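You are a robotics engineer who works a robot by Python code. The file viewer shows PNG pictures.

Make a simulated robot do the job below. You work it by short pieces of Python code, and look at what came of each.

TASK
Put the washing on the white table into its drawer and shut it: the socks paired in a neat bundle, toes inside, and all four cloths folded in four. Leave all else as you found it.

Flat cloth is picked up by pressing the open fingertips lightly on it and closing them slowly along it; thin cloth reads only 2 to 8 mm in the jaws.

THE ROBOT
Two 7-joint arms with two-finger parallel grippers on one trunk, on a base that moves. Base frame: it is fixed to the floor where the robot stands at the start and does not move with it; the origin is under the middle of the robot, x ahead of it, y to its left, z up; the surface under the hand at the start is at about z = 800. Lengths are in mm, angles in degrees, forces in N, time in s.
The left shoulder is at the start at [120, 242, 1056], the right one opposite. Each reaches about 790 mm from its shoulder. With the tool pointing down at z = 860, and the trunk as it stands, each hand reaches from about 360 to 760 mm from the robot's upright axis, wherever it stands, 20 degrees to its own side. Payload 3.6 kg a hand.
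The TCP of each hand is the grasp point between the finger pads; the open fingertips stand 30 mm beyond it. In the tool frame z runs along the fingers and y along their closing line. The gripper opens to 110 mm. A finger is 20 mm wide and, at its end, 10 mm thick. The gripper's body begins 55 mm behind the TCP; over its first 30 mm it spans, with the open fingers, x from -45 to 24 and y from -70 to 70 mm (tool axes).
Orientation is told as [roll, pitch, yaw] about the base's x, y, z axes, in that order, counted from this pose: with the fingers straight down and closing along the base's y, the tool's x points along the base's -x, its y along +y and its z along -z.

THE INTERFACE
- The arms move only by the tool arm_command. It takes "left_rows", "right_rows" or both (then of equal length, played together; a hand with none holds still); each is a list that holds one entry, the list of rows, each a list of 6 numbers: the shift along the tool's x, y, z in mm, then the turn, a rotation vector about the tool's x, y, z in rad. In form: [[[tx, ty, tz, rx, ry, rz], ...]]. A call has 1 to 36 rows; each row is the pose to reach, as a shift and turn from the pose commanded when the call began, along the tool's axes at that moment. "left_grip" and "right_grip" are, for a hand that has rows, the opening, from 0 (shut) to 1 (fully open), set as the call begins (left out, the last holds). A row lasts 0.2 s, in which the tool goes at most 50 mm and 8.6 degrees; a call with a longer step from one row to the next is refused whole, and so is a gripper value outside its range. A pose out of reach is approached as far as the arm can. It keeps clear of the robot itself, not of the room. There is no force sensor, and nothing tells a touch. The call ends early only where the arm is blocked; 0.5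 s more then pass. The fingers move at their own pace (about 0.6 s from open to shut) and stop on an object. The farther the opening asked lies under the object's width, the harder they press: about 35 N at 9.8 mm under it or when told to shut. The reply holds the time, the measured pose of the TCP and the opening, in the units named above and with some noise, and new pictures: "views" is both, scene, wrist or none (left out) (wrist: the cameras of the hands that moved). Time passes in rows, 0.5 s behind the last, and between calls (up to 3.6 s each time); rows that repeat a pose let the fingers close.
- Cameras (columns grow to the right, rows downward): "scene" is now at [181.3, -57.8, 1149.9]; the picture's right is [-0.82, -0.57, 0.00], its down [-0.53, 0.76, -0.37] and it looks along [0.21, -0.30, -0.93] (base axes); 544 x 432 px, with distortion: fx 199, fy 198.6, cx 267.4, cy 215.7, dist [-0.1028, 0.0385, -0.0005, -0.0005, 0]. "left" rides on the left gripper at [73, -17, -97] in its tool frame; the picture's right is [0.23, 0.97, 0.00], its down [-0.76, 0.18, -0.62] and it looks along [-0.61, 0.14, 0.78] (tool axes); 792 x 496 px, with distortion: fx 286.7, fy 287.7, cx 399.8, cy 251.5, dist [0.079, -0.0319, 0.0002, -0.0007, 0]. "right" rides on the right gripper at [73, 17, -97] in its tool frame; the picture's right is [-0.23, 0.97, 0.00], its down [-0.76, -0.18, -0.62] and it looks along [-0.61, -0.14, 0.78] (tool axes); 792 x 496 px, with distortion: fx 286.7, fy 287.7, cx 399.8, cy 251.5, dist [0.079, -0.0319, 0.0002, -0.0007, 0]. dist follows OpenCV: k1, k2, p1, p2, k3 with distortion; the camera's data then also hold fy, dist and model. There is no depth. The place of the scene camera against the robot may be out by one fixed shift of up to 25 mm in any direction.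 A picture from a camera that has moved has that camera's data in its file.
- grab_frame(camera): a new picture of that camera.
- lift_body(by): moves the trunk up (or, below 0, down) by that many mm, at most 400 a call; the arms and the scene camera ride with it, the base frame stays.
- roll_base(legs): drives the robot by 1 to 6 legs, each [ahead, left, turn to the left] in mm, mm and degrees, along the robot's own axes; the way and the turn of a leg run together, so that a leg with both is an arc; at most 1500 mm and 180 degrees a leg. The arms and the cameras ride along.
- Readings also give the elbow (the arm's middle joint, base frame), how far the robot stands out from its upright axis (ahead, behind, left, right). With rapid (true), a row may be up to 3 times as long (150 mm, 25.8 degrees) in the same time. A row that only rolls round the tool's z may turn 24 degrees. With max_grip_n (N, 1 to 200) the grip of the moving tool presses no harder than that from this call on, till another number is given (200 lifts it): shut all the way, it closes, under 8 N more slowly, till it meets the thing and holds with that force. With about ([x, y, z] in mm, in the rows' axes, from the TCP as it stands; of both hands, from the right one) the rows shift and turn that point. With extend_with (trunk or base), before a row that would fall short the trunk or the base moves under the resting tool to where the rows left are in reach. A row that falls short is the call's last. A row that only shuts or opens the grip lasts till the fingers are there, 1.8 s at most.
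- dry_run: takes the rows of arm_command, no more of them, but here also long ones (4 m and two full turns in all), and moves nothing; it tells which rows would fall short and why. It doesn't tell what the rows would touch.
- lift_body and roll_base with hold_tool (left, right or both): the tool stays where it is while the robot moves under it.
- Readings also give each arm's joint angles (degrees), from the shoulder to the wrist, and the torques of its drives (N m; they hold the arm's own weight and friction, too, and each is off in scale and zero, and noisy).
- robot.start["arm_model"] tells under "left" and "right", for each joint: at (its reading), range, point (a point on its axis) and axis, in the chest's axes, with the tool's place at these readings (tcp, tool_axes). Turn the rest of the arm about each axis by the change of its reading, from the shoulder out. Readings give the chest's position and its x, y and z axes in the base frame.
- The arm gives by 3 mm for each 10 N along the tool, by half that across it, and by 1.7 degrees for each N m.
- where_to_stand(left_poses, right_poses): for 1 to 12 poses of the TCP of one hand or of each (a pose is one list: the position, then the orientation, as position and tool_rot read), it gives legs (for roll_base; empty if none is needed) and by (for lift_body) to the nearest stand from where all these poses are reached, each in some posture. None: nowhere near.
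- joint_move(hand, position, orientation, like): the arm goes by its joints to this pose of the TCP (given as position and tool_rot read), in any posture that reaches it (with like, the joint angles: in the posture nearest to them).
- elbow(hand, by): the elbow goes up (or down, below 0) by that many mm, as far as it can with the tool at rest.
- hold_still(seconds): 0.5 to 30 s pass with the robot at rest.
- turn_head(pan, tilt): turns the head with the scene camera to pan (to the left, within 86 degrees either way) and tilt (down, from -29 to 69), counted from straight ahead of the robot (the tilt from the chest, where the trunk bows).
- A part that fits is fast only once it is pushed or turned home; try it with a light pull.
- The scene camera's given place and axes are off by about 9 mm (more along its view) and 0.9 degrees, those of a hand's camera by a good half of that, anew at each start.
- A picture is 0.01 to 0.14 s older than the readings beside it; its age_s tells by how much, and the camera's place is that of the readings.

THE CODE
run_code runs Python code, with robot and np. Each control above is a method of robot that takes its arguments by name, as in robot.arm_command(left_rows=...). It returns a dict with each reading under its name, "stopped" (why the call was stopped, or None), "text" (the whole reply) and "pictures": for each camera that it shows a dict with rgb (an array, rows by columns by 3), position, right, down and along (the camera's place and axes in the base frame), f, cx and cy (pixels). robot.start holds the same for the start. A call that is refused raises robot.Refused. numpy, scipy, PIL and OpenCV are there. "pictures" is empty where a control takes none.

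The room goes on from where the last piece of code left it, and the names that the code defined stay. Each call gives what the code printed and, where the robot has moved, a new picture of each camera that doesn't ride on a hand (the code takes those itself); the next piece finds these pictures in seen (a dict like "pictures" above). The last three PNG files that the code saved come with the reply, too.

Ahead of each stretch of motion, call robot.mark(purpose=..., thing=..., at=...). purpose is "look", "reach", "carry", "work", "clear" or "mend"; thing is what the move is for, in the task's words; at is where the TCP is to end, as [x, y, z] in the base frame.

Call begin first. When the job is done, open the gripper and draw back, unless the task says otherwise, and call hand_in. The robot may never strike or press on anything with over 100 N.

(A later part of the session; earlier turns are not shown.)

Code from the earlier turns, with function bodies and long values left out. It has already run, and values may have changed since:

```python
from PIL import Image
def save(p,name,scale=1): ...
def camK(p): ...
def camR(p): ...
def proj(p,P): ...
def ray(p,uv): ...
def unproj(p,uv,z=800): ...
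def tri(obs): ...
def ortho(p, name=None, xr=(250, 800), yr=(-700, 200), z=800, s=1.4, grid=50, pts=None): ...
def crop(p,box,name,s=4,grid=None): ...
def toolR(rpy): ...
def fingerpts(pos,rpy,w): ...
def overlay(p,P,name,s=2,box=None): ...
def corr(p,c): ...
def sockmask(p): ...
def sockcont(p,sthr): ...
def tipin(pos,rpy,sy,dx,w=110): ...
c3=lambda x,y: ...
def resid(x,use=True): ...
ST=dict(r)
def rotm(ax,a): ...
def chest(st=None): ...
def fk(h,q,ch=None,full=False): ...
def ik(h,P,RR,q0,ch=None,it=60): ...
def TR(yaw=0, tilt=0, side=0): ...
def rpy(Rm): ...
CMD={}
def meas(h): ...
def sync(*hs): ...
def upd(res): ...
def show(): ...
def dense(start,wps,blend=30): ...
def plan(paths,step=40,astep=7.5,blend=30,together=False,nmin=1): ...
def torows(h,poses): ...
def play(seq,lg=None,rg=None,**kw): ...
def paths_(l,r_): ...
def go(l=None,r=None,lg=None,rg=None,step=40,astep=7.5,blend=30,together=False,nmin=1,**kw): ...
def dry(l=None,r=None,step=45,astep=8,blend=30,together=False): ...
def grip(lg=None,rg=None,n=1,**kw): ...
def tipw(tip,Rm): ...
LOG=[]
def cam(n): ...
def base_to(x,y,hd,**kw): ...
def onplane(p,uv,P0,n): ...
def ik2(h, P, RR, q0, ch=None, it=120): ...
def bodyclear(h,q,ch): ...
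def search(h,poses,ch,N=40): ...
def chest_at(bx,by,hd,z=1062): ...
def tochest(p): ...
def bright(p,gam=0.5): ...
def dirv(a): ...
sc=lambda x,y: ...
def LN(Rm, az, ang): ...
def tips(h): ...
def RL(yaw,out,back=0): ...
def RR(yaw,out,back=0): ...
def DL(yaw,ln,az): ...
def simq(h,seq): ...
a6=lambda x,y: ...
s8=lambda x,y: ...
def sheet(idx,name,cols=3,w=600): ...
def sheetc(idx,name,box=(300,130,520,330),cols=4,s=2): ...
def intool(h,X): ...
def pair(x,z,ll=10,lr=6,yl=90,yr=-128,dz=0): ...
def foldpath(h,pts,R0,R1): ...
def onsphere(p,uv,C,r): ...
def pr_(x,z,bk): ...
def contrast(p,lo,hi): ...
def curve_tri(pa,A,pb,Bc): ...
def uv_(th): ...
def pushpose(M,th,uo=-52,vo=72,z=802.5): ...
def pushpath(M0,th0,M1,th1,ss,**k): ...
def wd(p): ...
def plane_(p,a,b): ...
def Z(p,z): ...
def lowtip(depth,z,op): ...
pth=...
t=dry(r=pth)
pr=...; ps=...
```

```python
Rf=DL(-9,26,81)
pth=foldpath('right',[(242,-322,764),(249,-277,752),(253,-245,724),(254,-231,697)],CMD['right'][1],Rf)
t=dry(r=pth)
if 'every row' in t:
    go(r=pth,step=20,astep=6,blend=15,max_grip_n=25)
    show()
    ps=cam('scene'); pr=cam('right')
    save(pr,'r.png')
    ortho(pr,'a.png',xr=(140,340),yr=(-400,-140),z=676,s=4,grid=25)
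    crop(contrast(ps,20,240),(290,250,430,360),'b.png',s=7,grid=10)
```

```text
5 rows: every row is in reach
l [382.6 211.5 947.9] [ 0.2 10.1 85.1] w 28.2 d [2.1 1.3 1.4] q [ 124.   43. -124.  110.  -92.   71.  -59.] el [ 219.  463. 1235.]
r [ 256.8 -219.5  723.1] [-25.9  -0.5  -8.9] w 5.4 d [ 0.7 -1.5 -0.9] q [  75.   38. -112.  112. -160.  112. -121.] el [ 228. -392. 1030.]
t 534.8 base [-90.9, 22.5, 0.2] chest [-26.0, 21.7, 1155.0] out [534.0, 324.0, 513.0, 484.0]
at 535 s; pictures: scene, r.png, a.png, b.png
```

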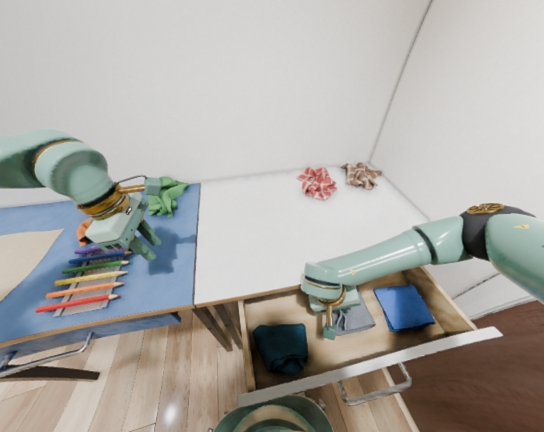

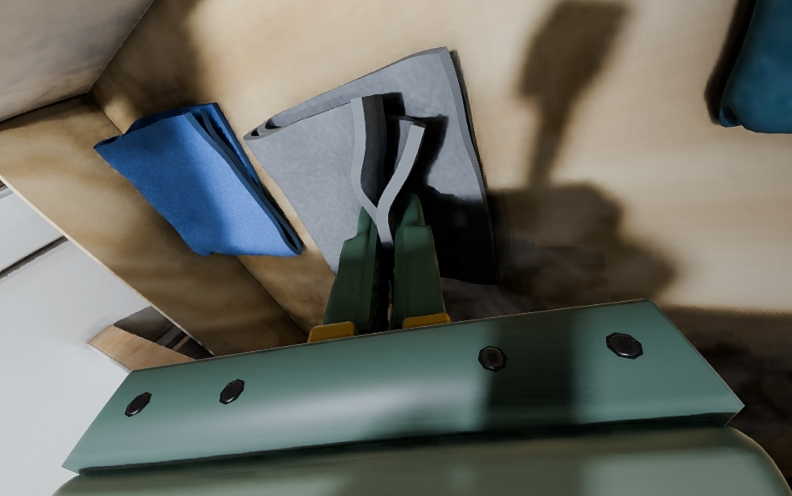

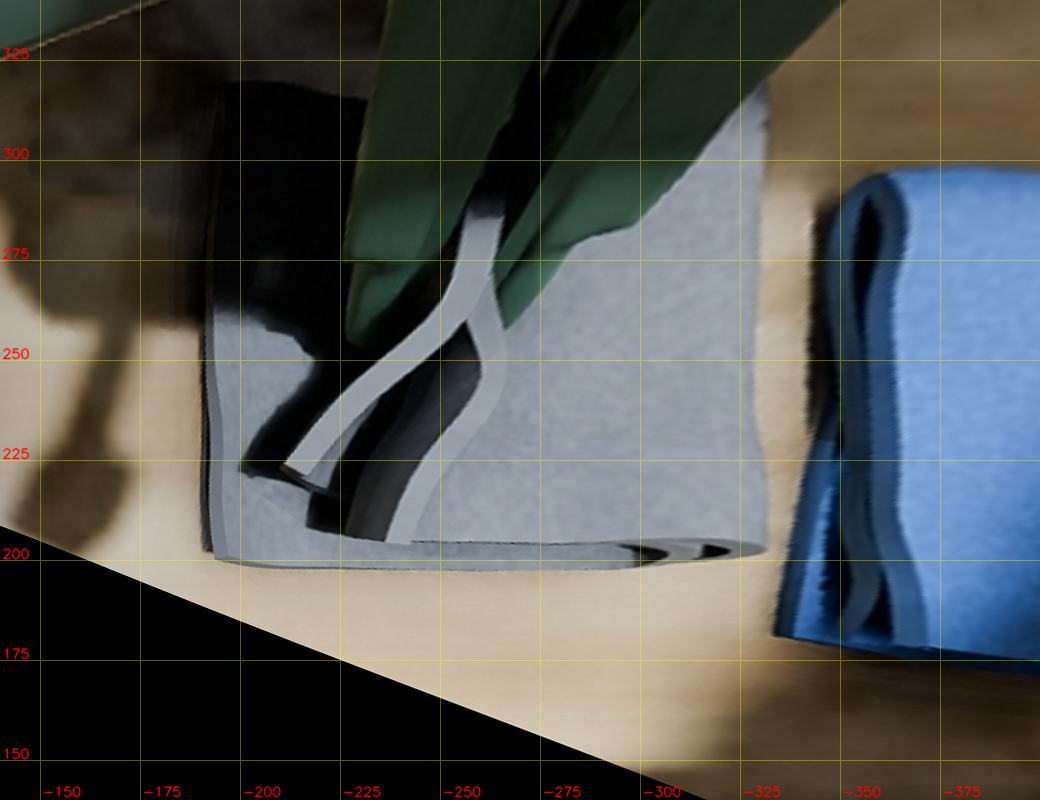

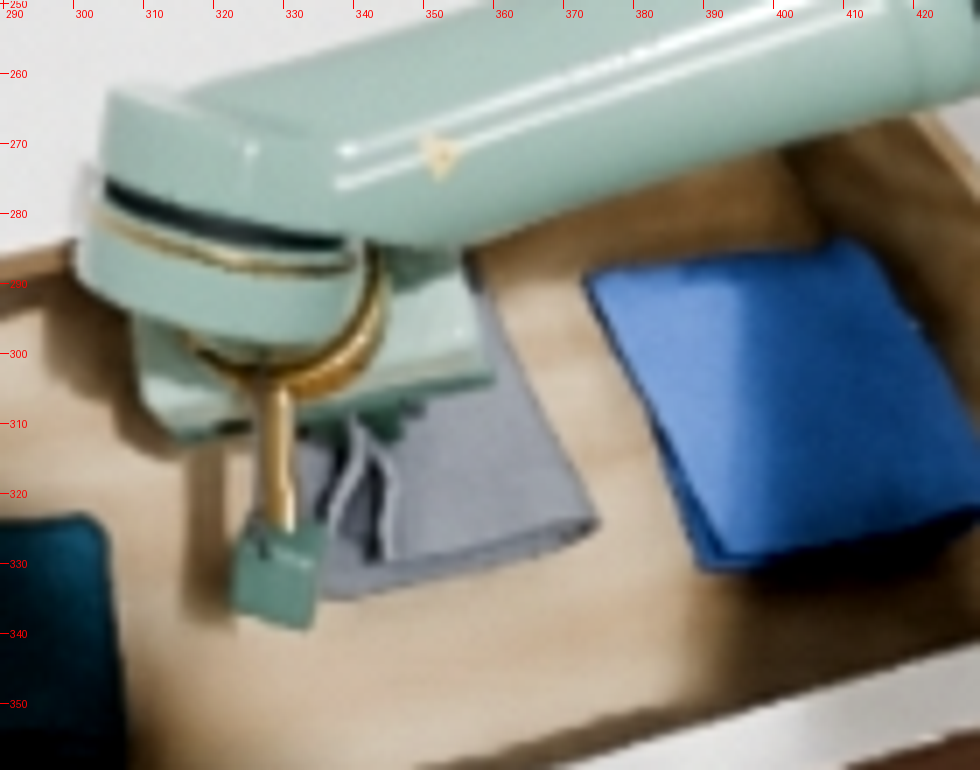

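```python
print(tri([(pr,(244,137)),(ps,(375,324))]))
Rf2=DL(-8,28,82)
pth=[tipw((248,-212,696),Rf2)]
t=dry(r=pth)
if 'every row' in t:
    go(r=pth,step=12,max_grip_n=25)
    show()
    ps=cam('scene'); pr=cam('right')
    save(pr,'r.png')
    ortho(bright(pr,0.7),'a.png',xr=(140,340),yr=(-400,-140),z=680,s=4,grid=25)
```

```text
(array([ 201.3, -309.6,  689.3]), [0.09353103823325025, 0.09353103823330502])
1 rows: every row is in reach
l [382.7 211.6 947.8] [ 0.2 10.1 85.1] w 28.2 d [2.2 1.4 1.3] q [ 124.   43. -124.  110.  -92.   71.  -59.] el [ 219.  463. 1235.]
r [ 250.6 -199.8  722.3] [-28.1  -0.5  -8.1] w 5.4 d [ 0.6 -1.7 -0.2] q [  77.   32. -116.  111. -158.  112. -118.] el [ 244. -365. 1027.]
t 535.7 base [-90.9, 22.5, 0.2] chest [-26.2, 22.0, 1153.8] out [535.0, 324.0, 513.0, 458.0]
at 536 s; pictures: scene, r.png, a.png
```

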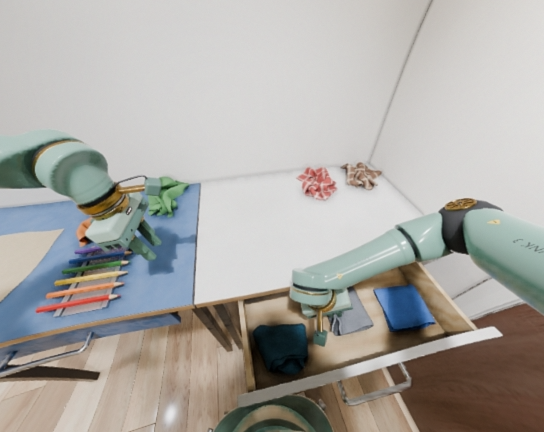

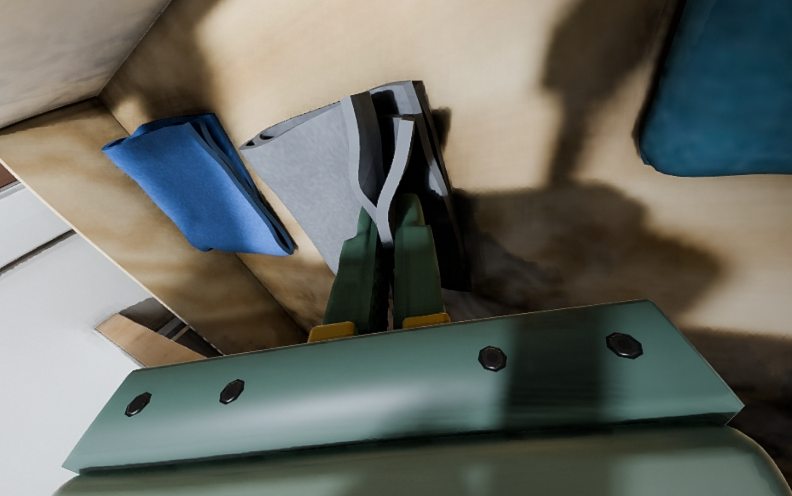

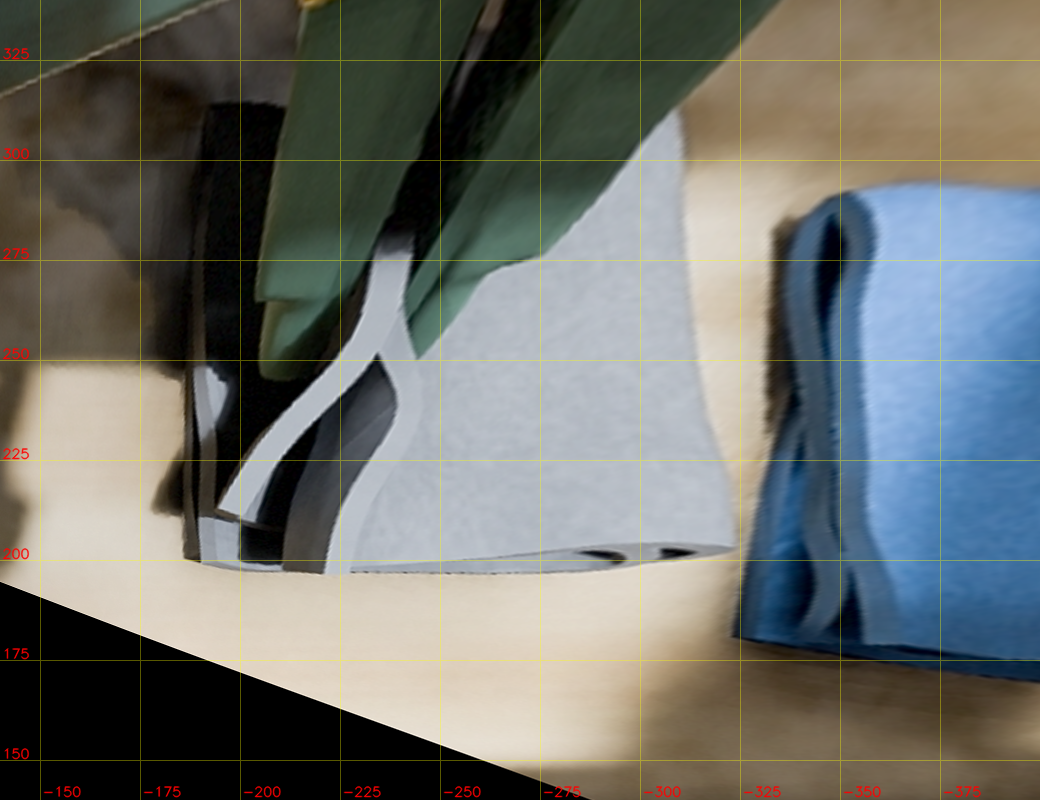

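```python
go(r=[tipw((248,-217,697),Rf2)],max_grip_n=25)
robot.mark(purpose='clear',thing='grey cloth',at=[245.,-215.,860.])
grip(rg=40,max_grip_n=100)
pth=[tipw((248,-212,720),DL(-8,24,82)),tipw((245,-214,765),DL(-8,10,82)),tipw((250,-225,835),TR(-8))]
go(r=pth,step=[13,25,40],blend=8)
show()
ps=cam('scene'); pr=cam('right')
save(pr,'r.png')
ortho(bright(pr,0.8),'a.png',xr=(140,340),yr=(-400,-140),z=682,s=4,grid=25)
```

```text
l [382.6 211.5 947.9] [ 0.2 10.1 85.1] w 28.2 d [2.1 1.3 1.4] q [ 124.   43. -124.  110.  -92.   71.  -59.] el [ 225.  462. 1237.]
r [ 249.8 -225.1  863.3] [-0.2 -0.6 -8. ] w 39.5 d [-0.2 -0.1 -1.7] q [  93.   65. -105.  138. -137.   94. -124.] el [ 153. -488. 1120.]
t 538.9 base [-90.9, 22.5, 0.2] chest [-25.0, 22.2, 1154.7] out [535.0, 324.0, 513.0, 577.0]
at 539 s; pictures: scene, r.png, a.png
```

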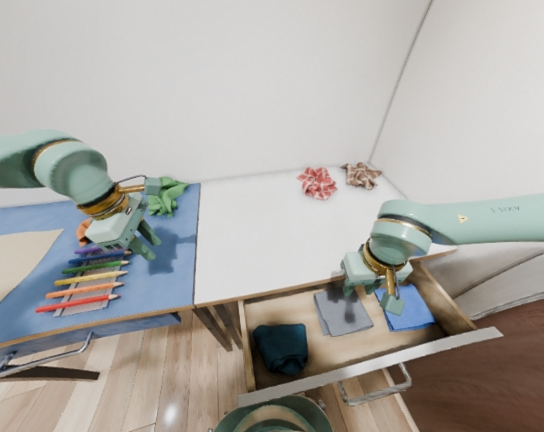

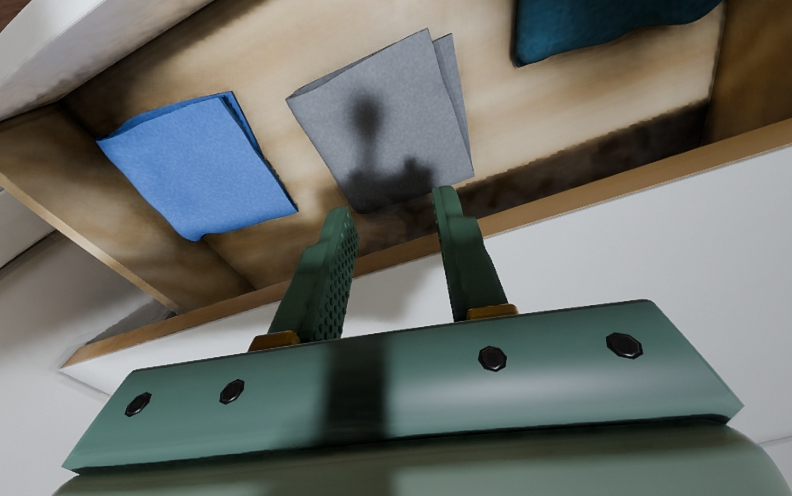

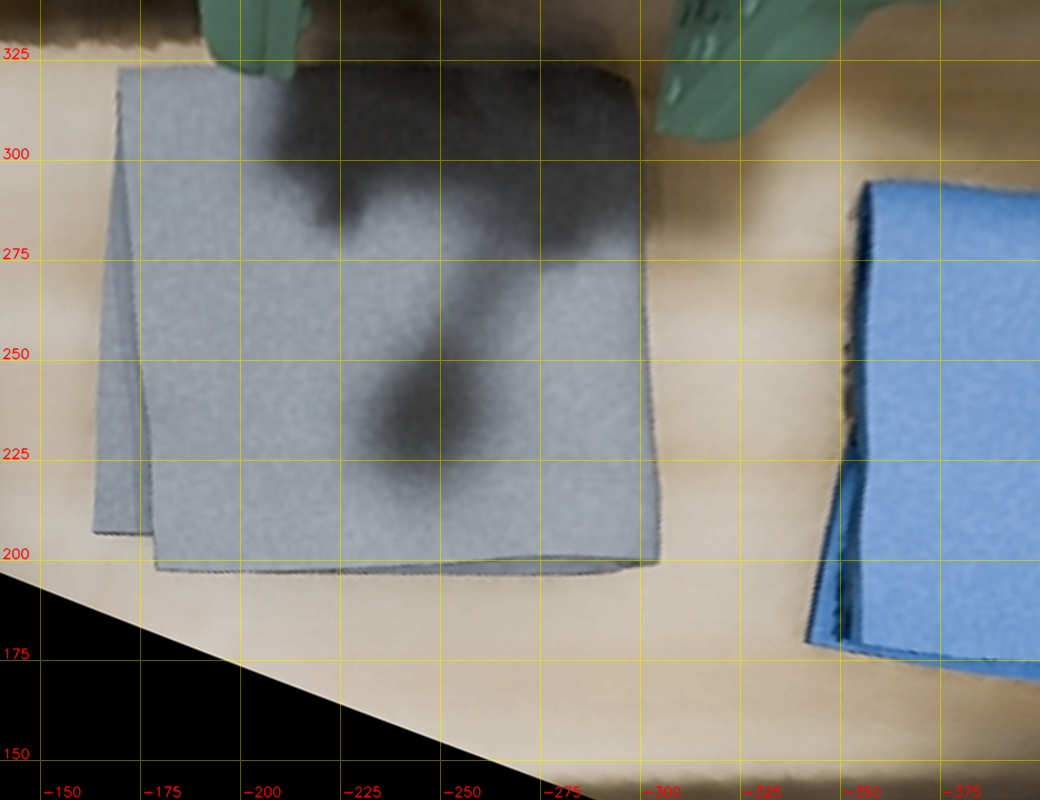

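```python
crop(contrast(bright(ps,0.8),30,230),(305,275,445,345),'a.png',s=9,grid=10)
print(proj(ps,np.array([[200,-187,672],[317,-190,675],[207,-163,675],[198,-179,682]])))
```

```text
[[331.7 336.1]
 [318.8 294.5]
 [322.6 334.9]
 [330.  336.6]]
at 539 s; pictures: a.png
```

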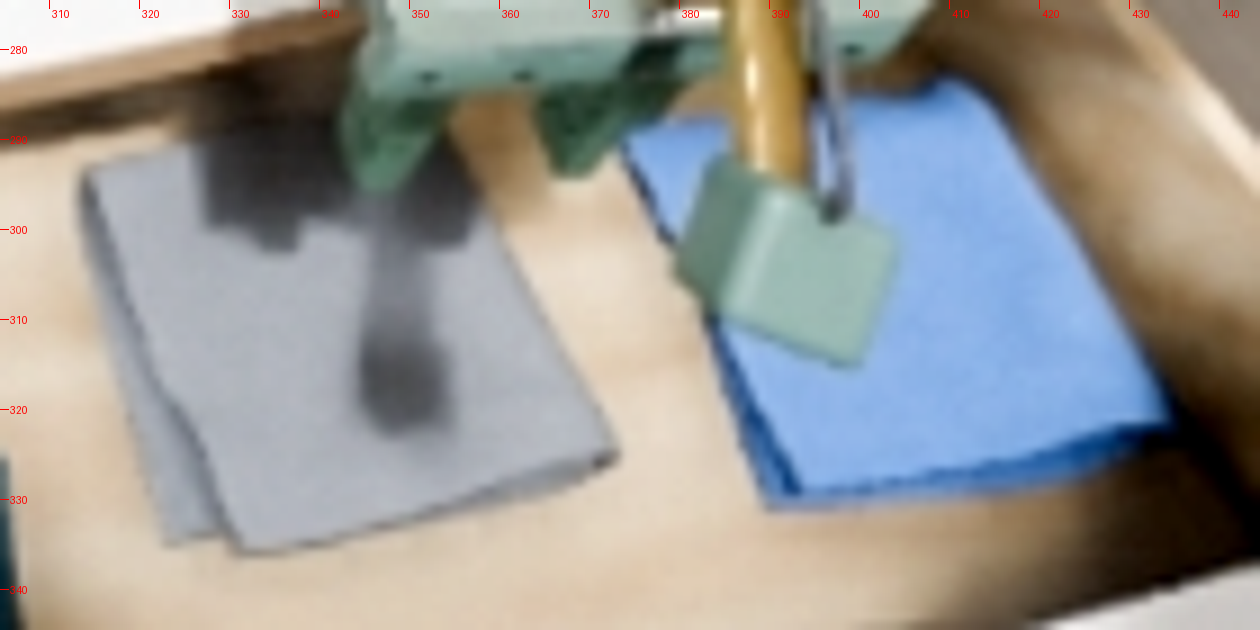

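```python
RS=[p for p in LOG if p['name']=='right']
print([p['t'] for p in RS[-6:]])
pA=RS[-4]
crop(bright(pA,0.7),(350,45,400,95),'a.png',s=10,grid=10);crop(bright(pr,0.7),(205,70,255,120),'b.png',s=10,grid=10)
print(tri([(pA,(378.5,62.5)),(pr,(232.5,90.5))]))
print(tri([(pr,(452,33)),(ps,(323,335))]),tri([(pr,(428,28)),(ps,(331.5,336))]),tri([(pr,(286,98)),(ps,(373.5,325))]),tri([(pr,(473,177)),(ps,(313.5,293.5))]))
```

```text
[523.0, 527.9, 532.3, 534.8, 535.7, 538.9]
(array([ 180.1, -349.7,  665.2]), [0.5094428248760275, 0.5094428248760257])
(array([ 206.7, -162.7,  678.8]), [0.8776149535319311, 0.8776149535319122]) (array([ 196.9, -179.3,  694.3]), [0.5030704812794567, 0.5030704812793934]) (array([ 196.7, -292.4,  709.9]), [0.8111164003579827, 0.8111164003579695]) (array([ 318.6, -171.2,  689.9]), [0.9705779845740923, 0.9705779845741114])
at 539 s; pictures: a.png, b.png
```

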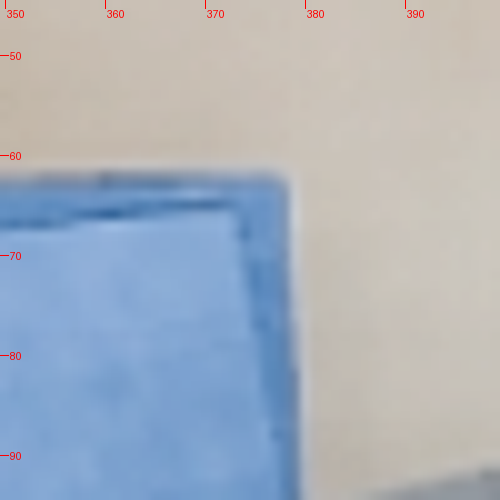

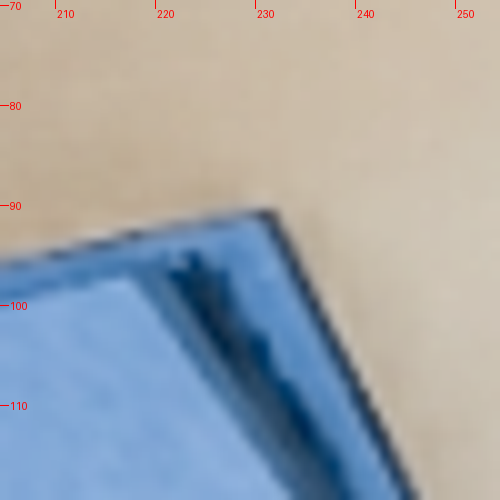

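```python
Rp=TR(-2)
pth=[tipw((247,-160,740),Rp),tipw((246,-145,690),Rp),tipw((246,-147,667.5),Rp),tipw((246,-171,667.5),Rp),tipw((246,-160,672),Rp),tipw((246,-160,720),Rp),tipw((255,-185,840),TR(-8))]
t=dry(r=pth)
if 'every row' in t:
    robot.mark(purpose='work',thing='grey cloth',at=[246.,-171.,697.5])
    go(r=pth[:4],step=[40,30,14,10],blend=5,rg=2,max_grip_n=25)
    pr0=cam('right')
    robot.mark(purpose='clear',thing='grey cloth',at=[255.,-185.,870.])
    go(r=pth[4:],step=[15,35,45],blend=8)
    show()
    ps=cam('scene'); pr=cam('right')
    save(pr0,'r.png')
    ortho(bright(pr,0.8),'a.png',xr=(140,340),yr=(-400,-140),z=682,s=4,grid=25)
```

```text
10 rows: every row is in reach
l [382.6 211.4 947.9] [ 0.2 10.1 85.1] w 28.2 d [2.1 1.2 1.4] q [ 124.   43. -124.  110.  -92.   71.  -59.] el [ 225.  462. 1237.]
r [ 254.5 -185.9  869.8] [-0.2 -0.6 -8. ] w 0.1 d [-0.5 -0.9 -0.2] q [  93.   56. -103.  137. -137.   96. -118.] el [ 190. -462. 1118.]
t 543.0 base [-90.9, 22.5, 0.2] chest [-25.1, 22.1, 1154.7] out [535.0, 324.0, 513.0, 552.0]
at 543 s; pictures: scene, r.png, a.png
```

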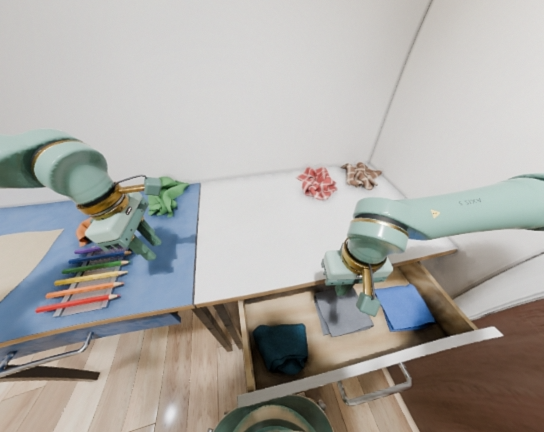

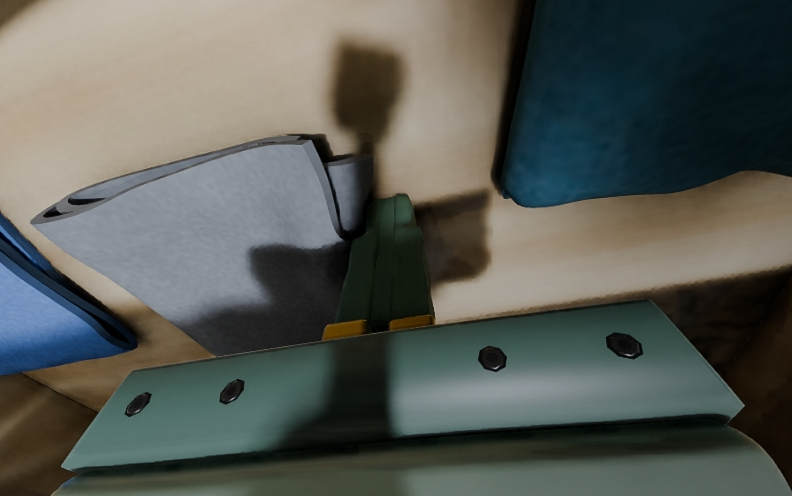

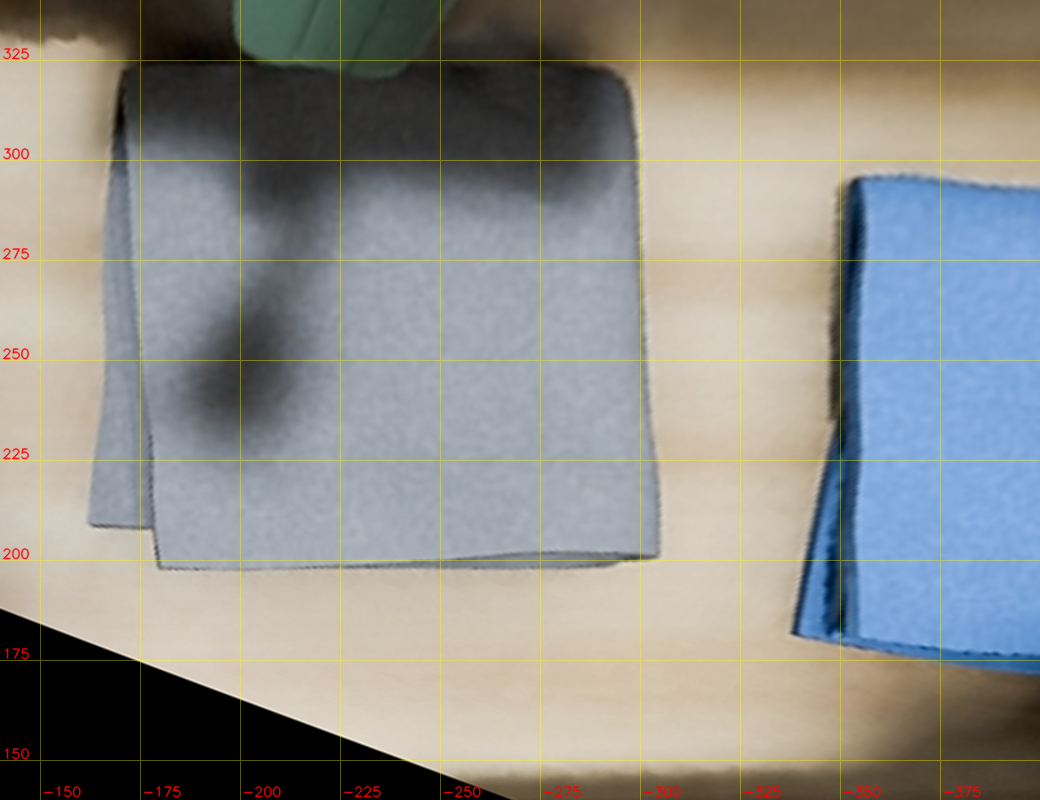

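```python
crop(bright(pr0,0.5),(230,115,400,255),'a.png',s=6,grid=10)
print(unproj(pr0,np.array([[326,135.]]),667),unproj(pr0,np.array([[298,135.]]),671))
```

```text
[[ 203.9 -187.4  667. ]] [[ 200.3 -196.7  671. ]]
at 543 s; pictures: a.png
```

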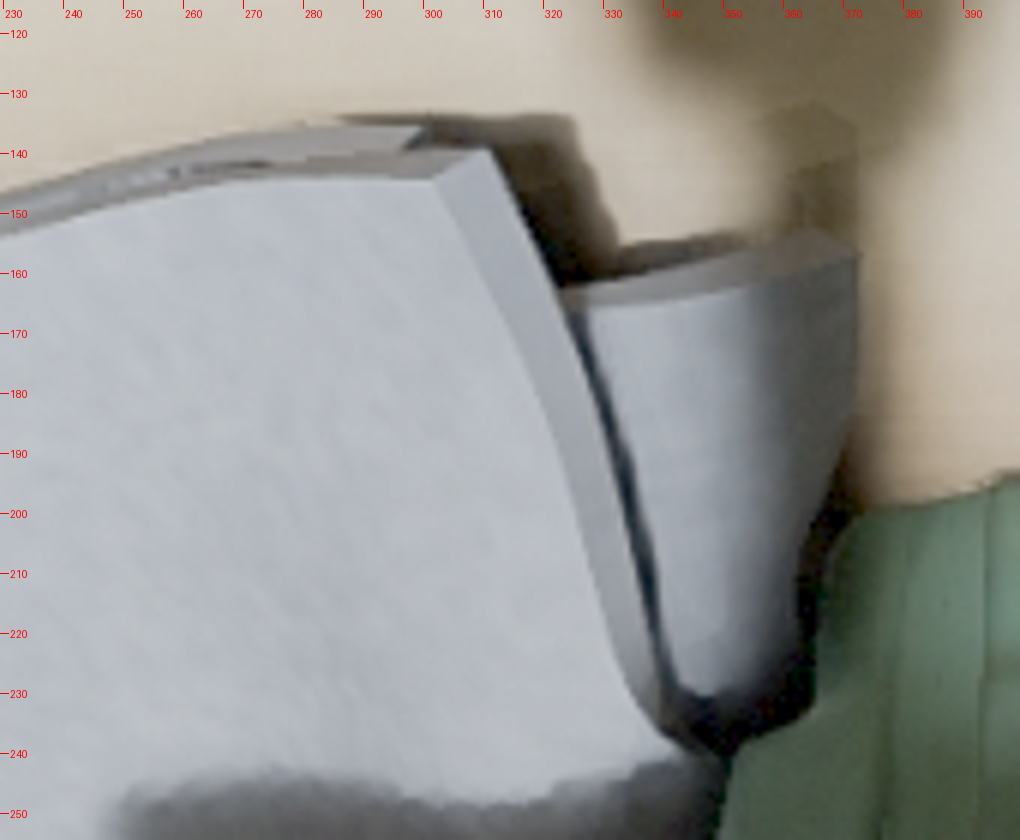

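```python
Rp=TR(-2)
pth=[tipw((258,-258,740),Rp),tipw((260,-266,700),Rp),tipw((260,-268,681.5),Rp),tipw((260,-286,681.5),Rp),tipw((260,-287,705),Rp),tipw((258,-250,780),Rp),tipw((258,-215,840),TR(-8))]
t=dry(r=pth)
if 'every row' in t:
    robot.mark(purpose='work',thing='grey cloth',at=[260.,-286.,711.5])
    go(r=pth[:3],step=[42,28,12],blend=5)
    pr1=cam('right')
    go(r=pth[3:4],step=7)
    pr0=cam('right')
    robot.mark(purpose='clear',thing='grey cloth',at=[258.,-215.,870.])
    go(r=pth[4:],step=[15,38,45],blend=8)
    show()
    ps=cam('scene'); pr=cam('right')
    sheet([pr1,pr0],'b.png',cols=2,w=792)
    ortho(bright(pr,0.8),'a.png',xr=(140,340),yr=(-400,-140),z=682,s=4,grid=25)
```

```text
10 rows: every row is in reach
l [382.6 211.4 947.9] [ 0.2 10.1 85. ] w 28.2 d [2.1 1.2 1.4] q [ 124.   43. -124.  110.  -92.   71.  -59.] el [ 221.  461. 1237.]
r [ 257.5 -214.5  869.5] [-0.1 -0.3 -8.1] w 0.1 d [-0.5  0.5 -0.5] q [  92.   62. -102.  137. -136.   96. -124.] el [ 163. -481. 1118.]
t 547.9 base [-90.9, 22.5, 0.2] chest [-25.1, 22.1, 1154.7] out [535.0, 324.0, 513.0, 570.0]
at 548 s; pictures: scene, b.png, a.png
```

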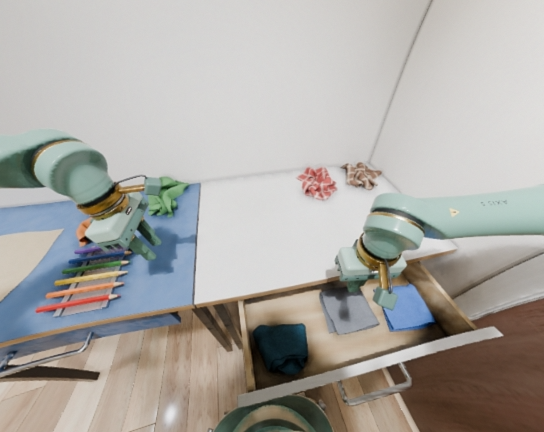

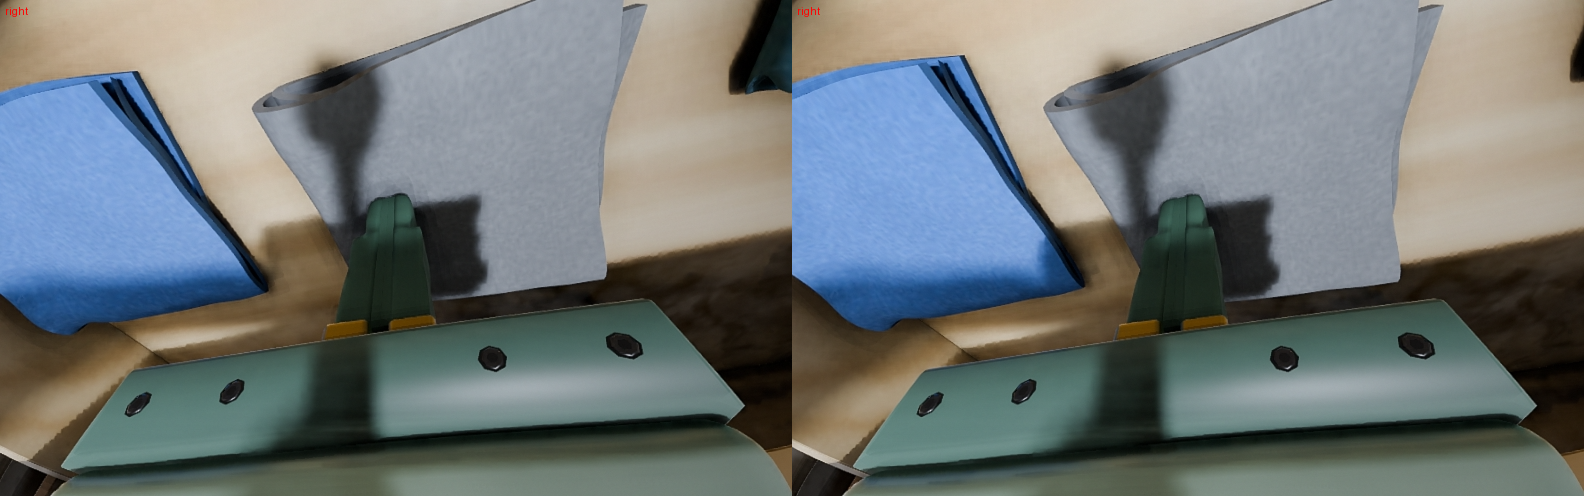

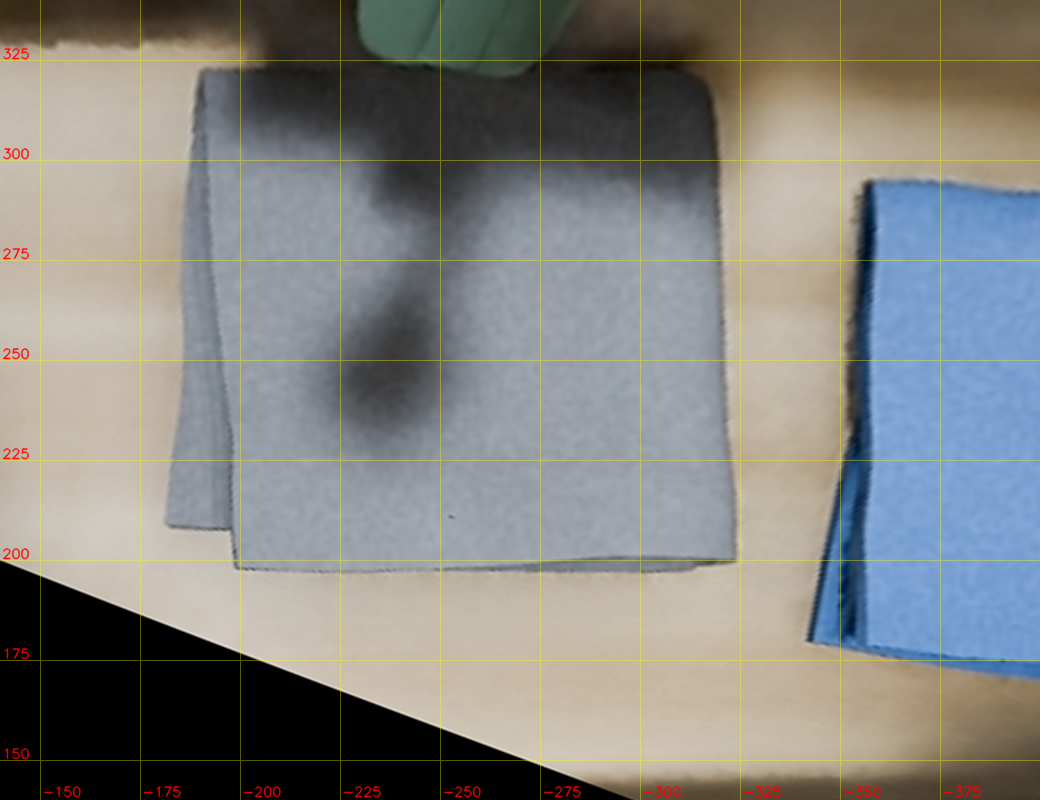

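```python
RS=[p for p in LOG if p['name']=='right']
print([(p['t'],np.round(p['position'])) for p in RS[-9:]])
ims=[]
for p in (RS[-8],RS[-7],RS[-2]):
    ortho(bright(p,0.55),'t.png',xr=(100,620),yr=(-560,80),z=665,s=0.95,grid=50); ims.append(Image.open('t.png').copy())
S=Image.new('RGB',(sum(i.width for i in ims),ims[0].height));x=0
for i in ims:S.paste(i,(x,0));x+=i.width
S.save('a.png')
cl=[p for p in RS if 489<p['t']<518]
sheet([bright(p,0.5) for p in (RS[-7],RS[-2])],'b.png',cols=2,w=792)
```

```text
[(532.3, array([ 168., -346.,  885.])), (534.8, array([ 195., -149.,  796.])), (535.7, array([ 189., -128.,  792.])), (538.9, array([ 182., -194.,  954.])), (541.2, array([ 176., -149.,  788.])), (543.0, array([ 188., -154.,  959.])), (544.9, array([ 190., -244.,  802.])), (546.1, array([ 192., -261.,  801.])), (547.9, array([ 189., -184.,  960.]))]
at 548 s; pictures: t.png, a.png, b.png
```

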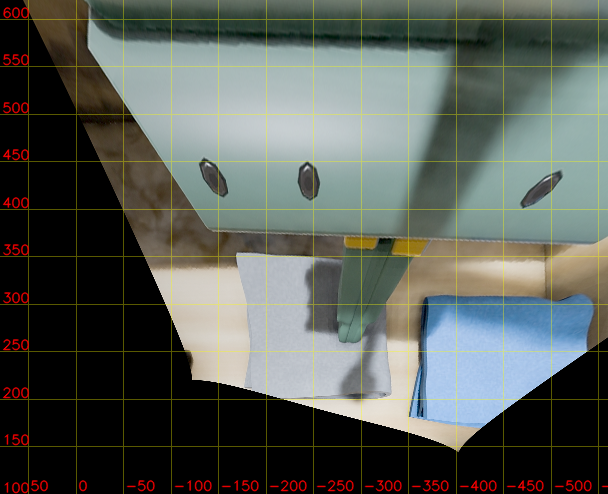

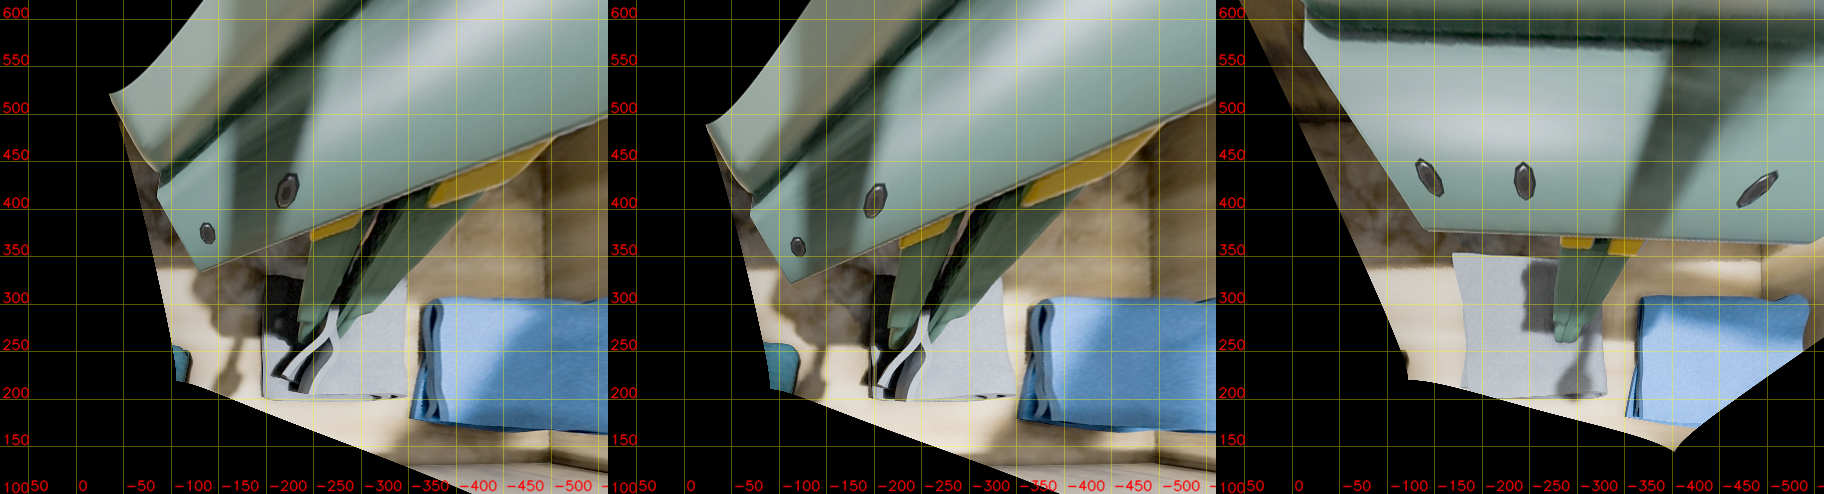

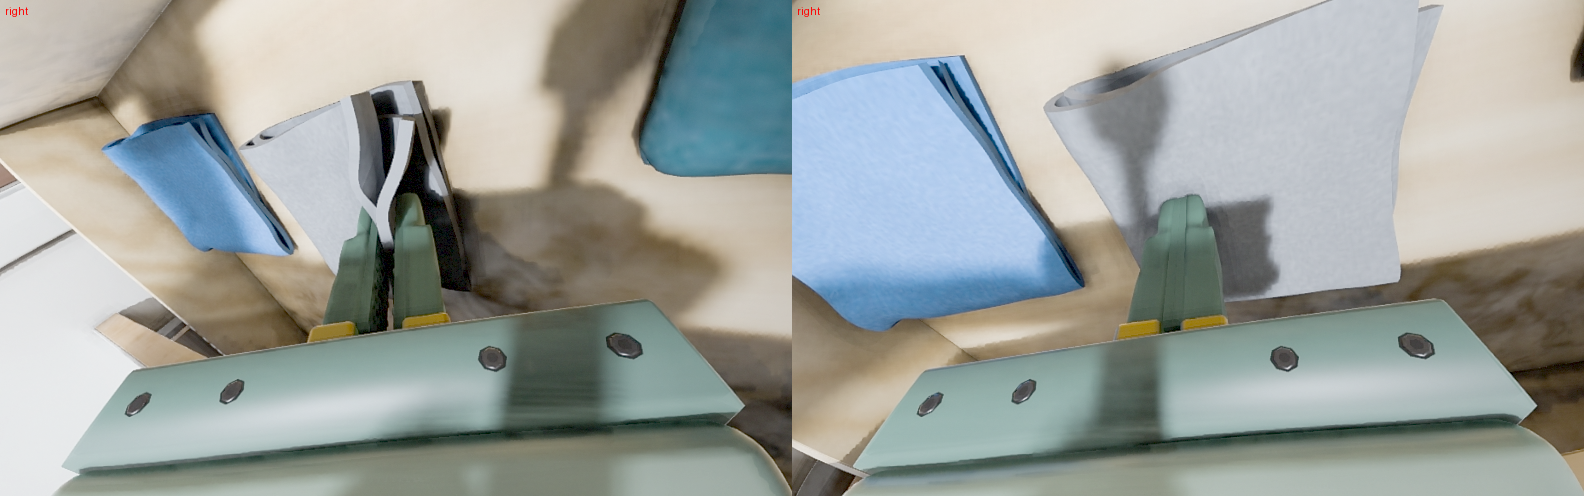

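```python
def cpose(cx,cy,cz,t,yaw=0):
    Rm=TR(yaw,t);return tipw(np.array([cx,cy,cz])-10*Rm[:,0],Rm)
zc=677
pin=[cpose(212,-255,745,0),cpose(210,-262,697,0),cpose(210,-262,zc,0)]
sl=[cpose(240,-258,zc,3),cpose(266,-240,zc,16),cpose(286,-205,zc,26),cpose(295,-152,zc,30)]
out=[cpose(288,-152,700,27),cpose(262,-160,745,14),cpose(255,-180,835,4,-8)]
t=dry(r=pin+sl+out)
if 'every row' in t:
    robot.mark(purpose='carry',thing='grey cloth',at=[float(x) for x in sl[-1][0]])
    go(r=pin,step=[42,28,12],blend=5,rg=60,max_grip_n=100)
    pr1=cam('right');print(ST['right_position'])
    go(r=sl[:2],step=14,astep=5,blend=8)
    pr0=cam('right');show()
    sheet([bright(pr1,0.7),bright(pr0,0.7)],'b.png',cols=2,w=792)
```

```text
14 rows: right hand would fall short: row 7, 8, 9, 10, 11 (row 7: joint 5 at its end (1 is at the shoulder); short by 17.0 mm and 7.0 degrees; another posture of the arm reaches the last pose; with extend_with the robot looks for a place from which the rows are in reach)
at 548 s; pictures: scene
```

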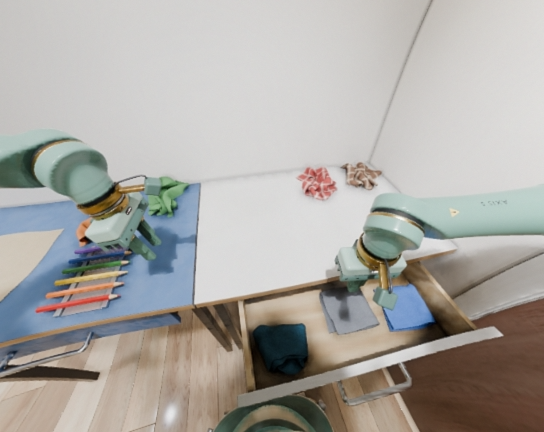

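```python
for tt,cx in ((12,268),(16,275),(20,281)):
    for cy in (-160,-200):
        sl=[cpose(240,-258,zc,2),cpose(cx-8,-235,zc,tt-4),cpose(cx,cy,zc,tt)]
        print(tt,cy,end=' ');t=dry(r=pin+sl)
```

```text
12 -160 8 rows: every row is in reach
12 -200 7 rows: every row is in reach
16 -160 9 rows: right hand would fall short: row 7, 8, 9 (row 7: joint 5 at its end (1 is at the shoulder); short by 4.0 mm and 1.0 degrees; another posture of the arm reaches the last pose; with extend_with the robot looks for a place from which the rows are in reach)
16 -200 8 rows: right hand would fall short: row 8 (row 8: joint 5 at its end (1 is at the shoulder); short by 24.0 mm and 3.0 degrees; another posture of the arm reaches the last pose; with extend_with the robot looks for a place from which the rows are in reach)
20 -160 9 rows: right hand would fall short: row 7, 8, 9 (row 7: joint 5 at its end (1 is at the shoulder); short by 14.0 mm and 5.0 degrees; another posture of the arm reaches the last pose; with extend_with the robot looks for a place from which the rows are in reach)
20 -200 8 rows: right hand would fall short: row 7, 8 (row 7: joint 5 at its end (1 is at the shoulder); short by 18.0 mm and 5.0 degrees; another posture of the arm reaches the last pose; with extend_with the robot looks for a place from which the rows are in reach)
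at 548 s; pictures: scene
```

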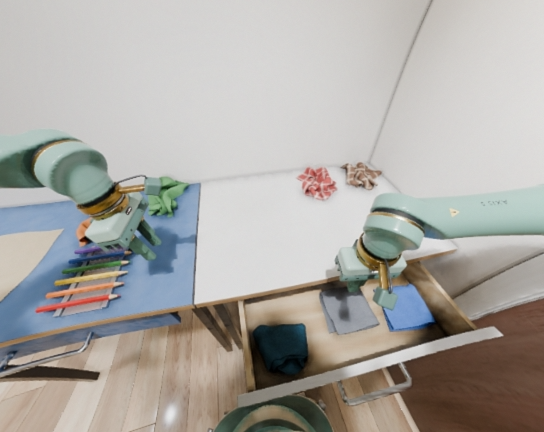

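```python
sl=[cpose(245,-256,zc,4),cpose(268,-228,zc,11),cpose(270,-170,zc,11.5),cpose(272,-110,zc,12),cpose(272,-62,zc,12)]
out=[cpose(268,-64,700,11),cpose(255,-80,760,5),cpose(262,-120,850,0,-10)]
t=dry(r=pin+sl+out)
if 'every row' in t:
    robot.mark(purpose='carry',thing='grey cloth',at=[float(x) for x in sl[-1][0]])
    go(r=pin,step=[42,28,12],blend=5,rg=60,max_grip_n=100)
    pr1=cam('right');print(ST['right_position'])
    go(r=sl[:2],step=16,astep=5,blend=10)
    pr0=cam('right');show()
    sheet([bright(pr1,0.7),bright(pr0,0.7)],'b.png',cols=2,w=792)
    ortho(bright(pr0,0.6),'a.png',xr=(180,400),yr=(-400,-60),z=678,s=3,grid=25)
```

```text
14 rows: every row is in reach
[221.6, -263.9, 708.8]
l [382.3 211.5 948.2] [ 0.1 10.1 85. ] w 28.2 d [1.8 1.3 1.7] q [ 124.   43. -124.  110.  -92.   71.  -59.] el [ 220.  462. 1236.]
r [ 272.7 -228.   709. ] [ -0.4 -11.1   0.2] w 59.1 d [0.6 0.  0.6] q [  71.   56. -111.  120. -163.   72. -116.] el [ 162. -465. 1048.]
t 550.9 base [-90.9, 22.4, 0.2] chest [-26.1, 22.1, 1153.4] out [534.0, 324.0, 513.0, 557.0]
at 551 s; pictures: scene, b.png, a.png
```

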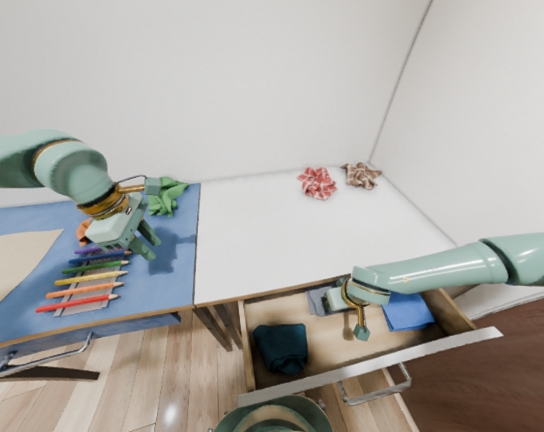

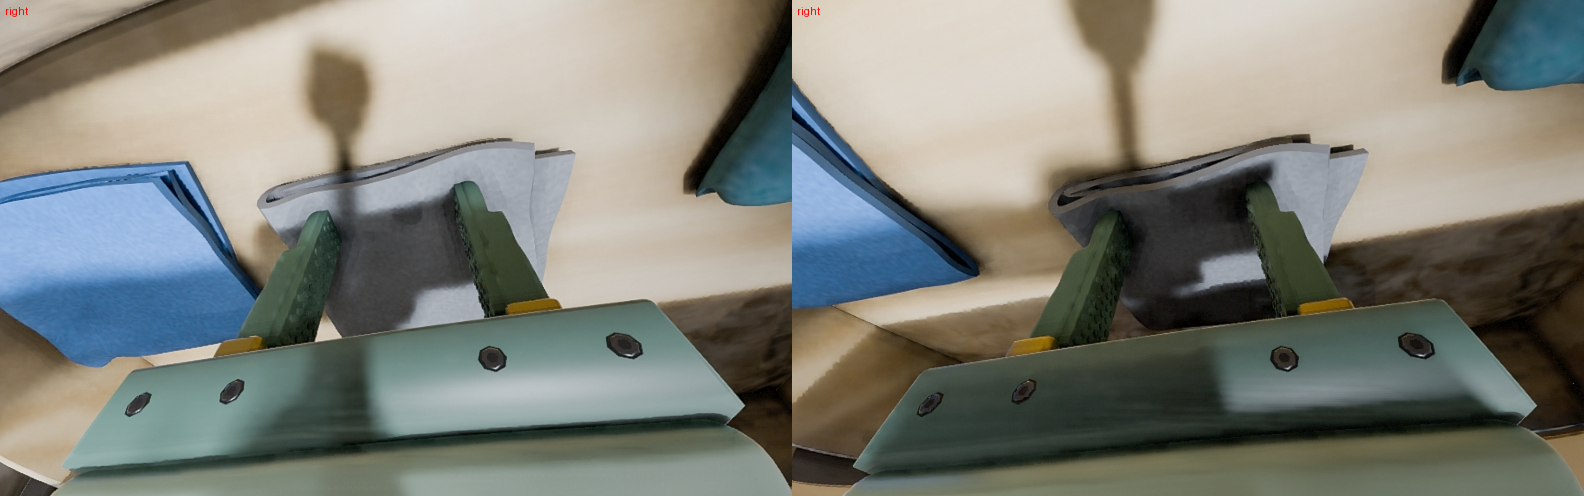

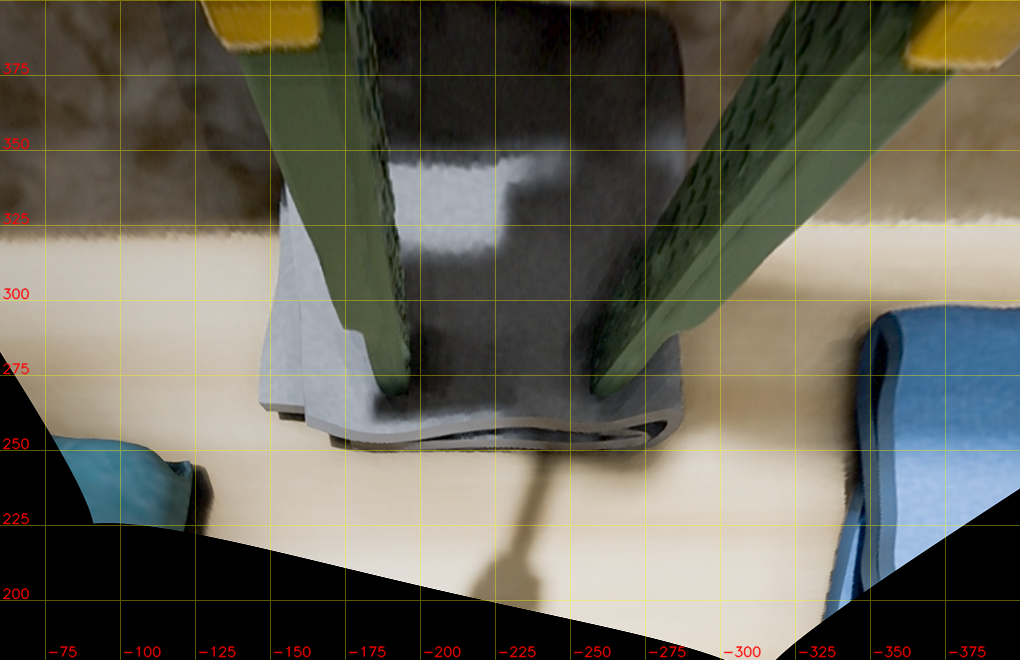

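```python
sl2=[cpose(270,-170,zc,12),cpose(270.5,-110,zc,12.5),cpose(270.5,-66,zc,12.5)]
t=dry(r=sl2+out)
if 'every row' in t:
    go(r=sl2,step=22,astep=5,blend=10)
    pr0=cam('right');show()
    robot.mark(purpose='clear',thing='grey cloth',at=[float(x) for x in out[-1][0]])
    go(r=out,step=[15,35,45],blend=10)
    ps=cam('scene');pr=cam('right')
    sheet([bright(pr0,0.7),bright(pr,0.7)],'b.png',cols=2,w=792)
    ortho(ps,'a.png',xr=(520,830),yr=(-640,-160),z=815,s=2.2,grid=25)
```

```text
9 rows: every row is in reach
l [382.3 211.5 948.2] [ 0.1 10.1 85. ] w 28.2 d [1.8 1.3 1.7] q [ 124.   43. -124.  110.  -92.   71.  -59.] el [ 220.  462. 1236.]
r [275.3 -66.  708.6] [ -0.5 -12.4   0. ] w 59.1 d [1.5 0.  0.1] q [  81.   22. -122.  112. -161.   80.  -93.] el [ 271. -317. 1037.]
t 553.0 base [-90.9, 22.5, 0.2] chest [-26.1, 22.1, 1153.6] out [534.0, 324.0, 513.0, 407.0]
at 555 s; pictures: scene, b.png, a.png
```

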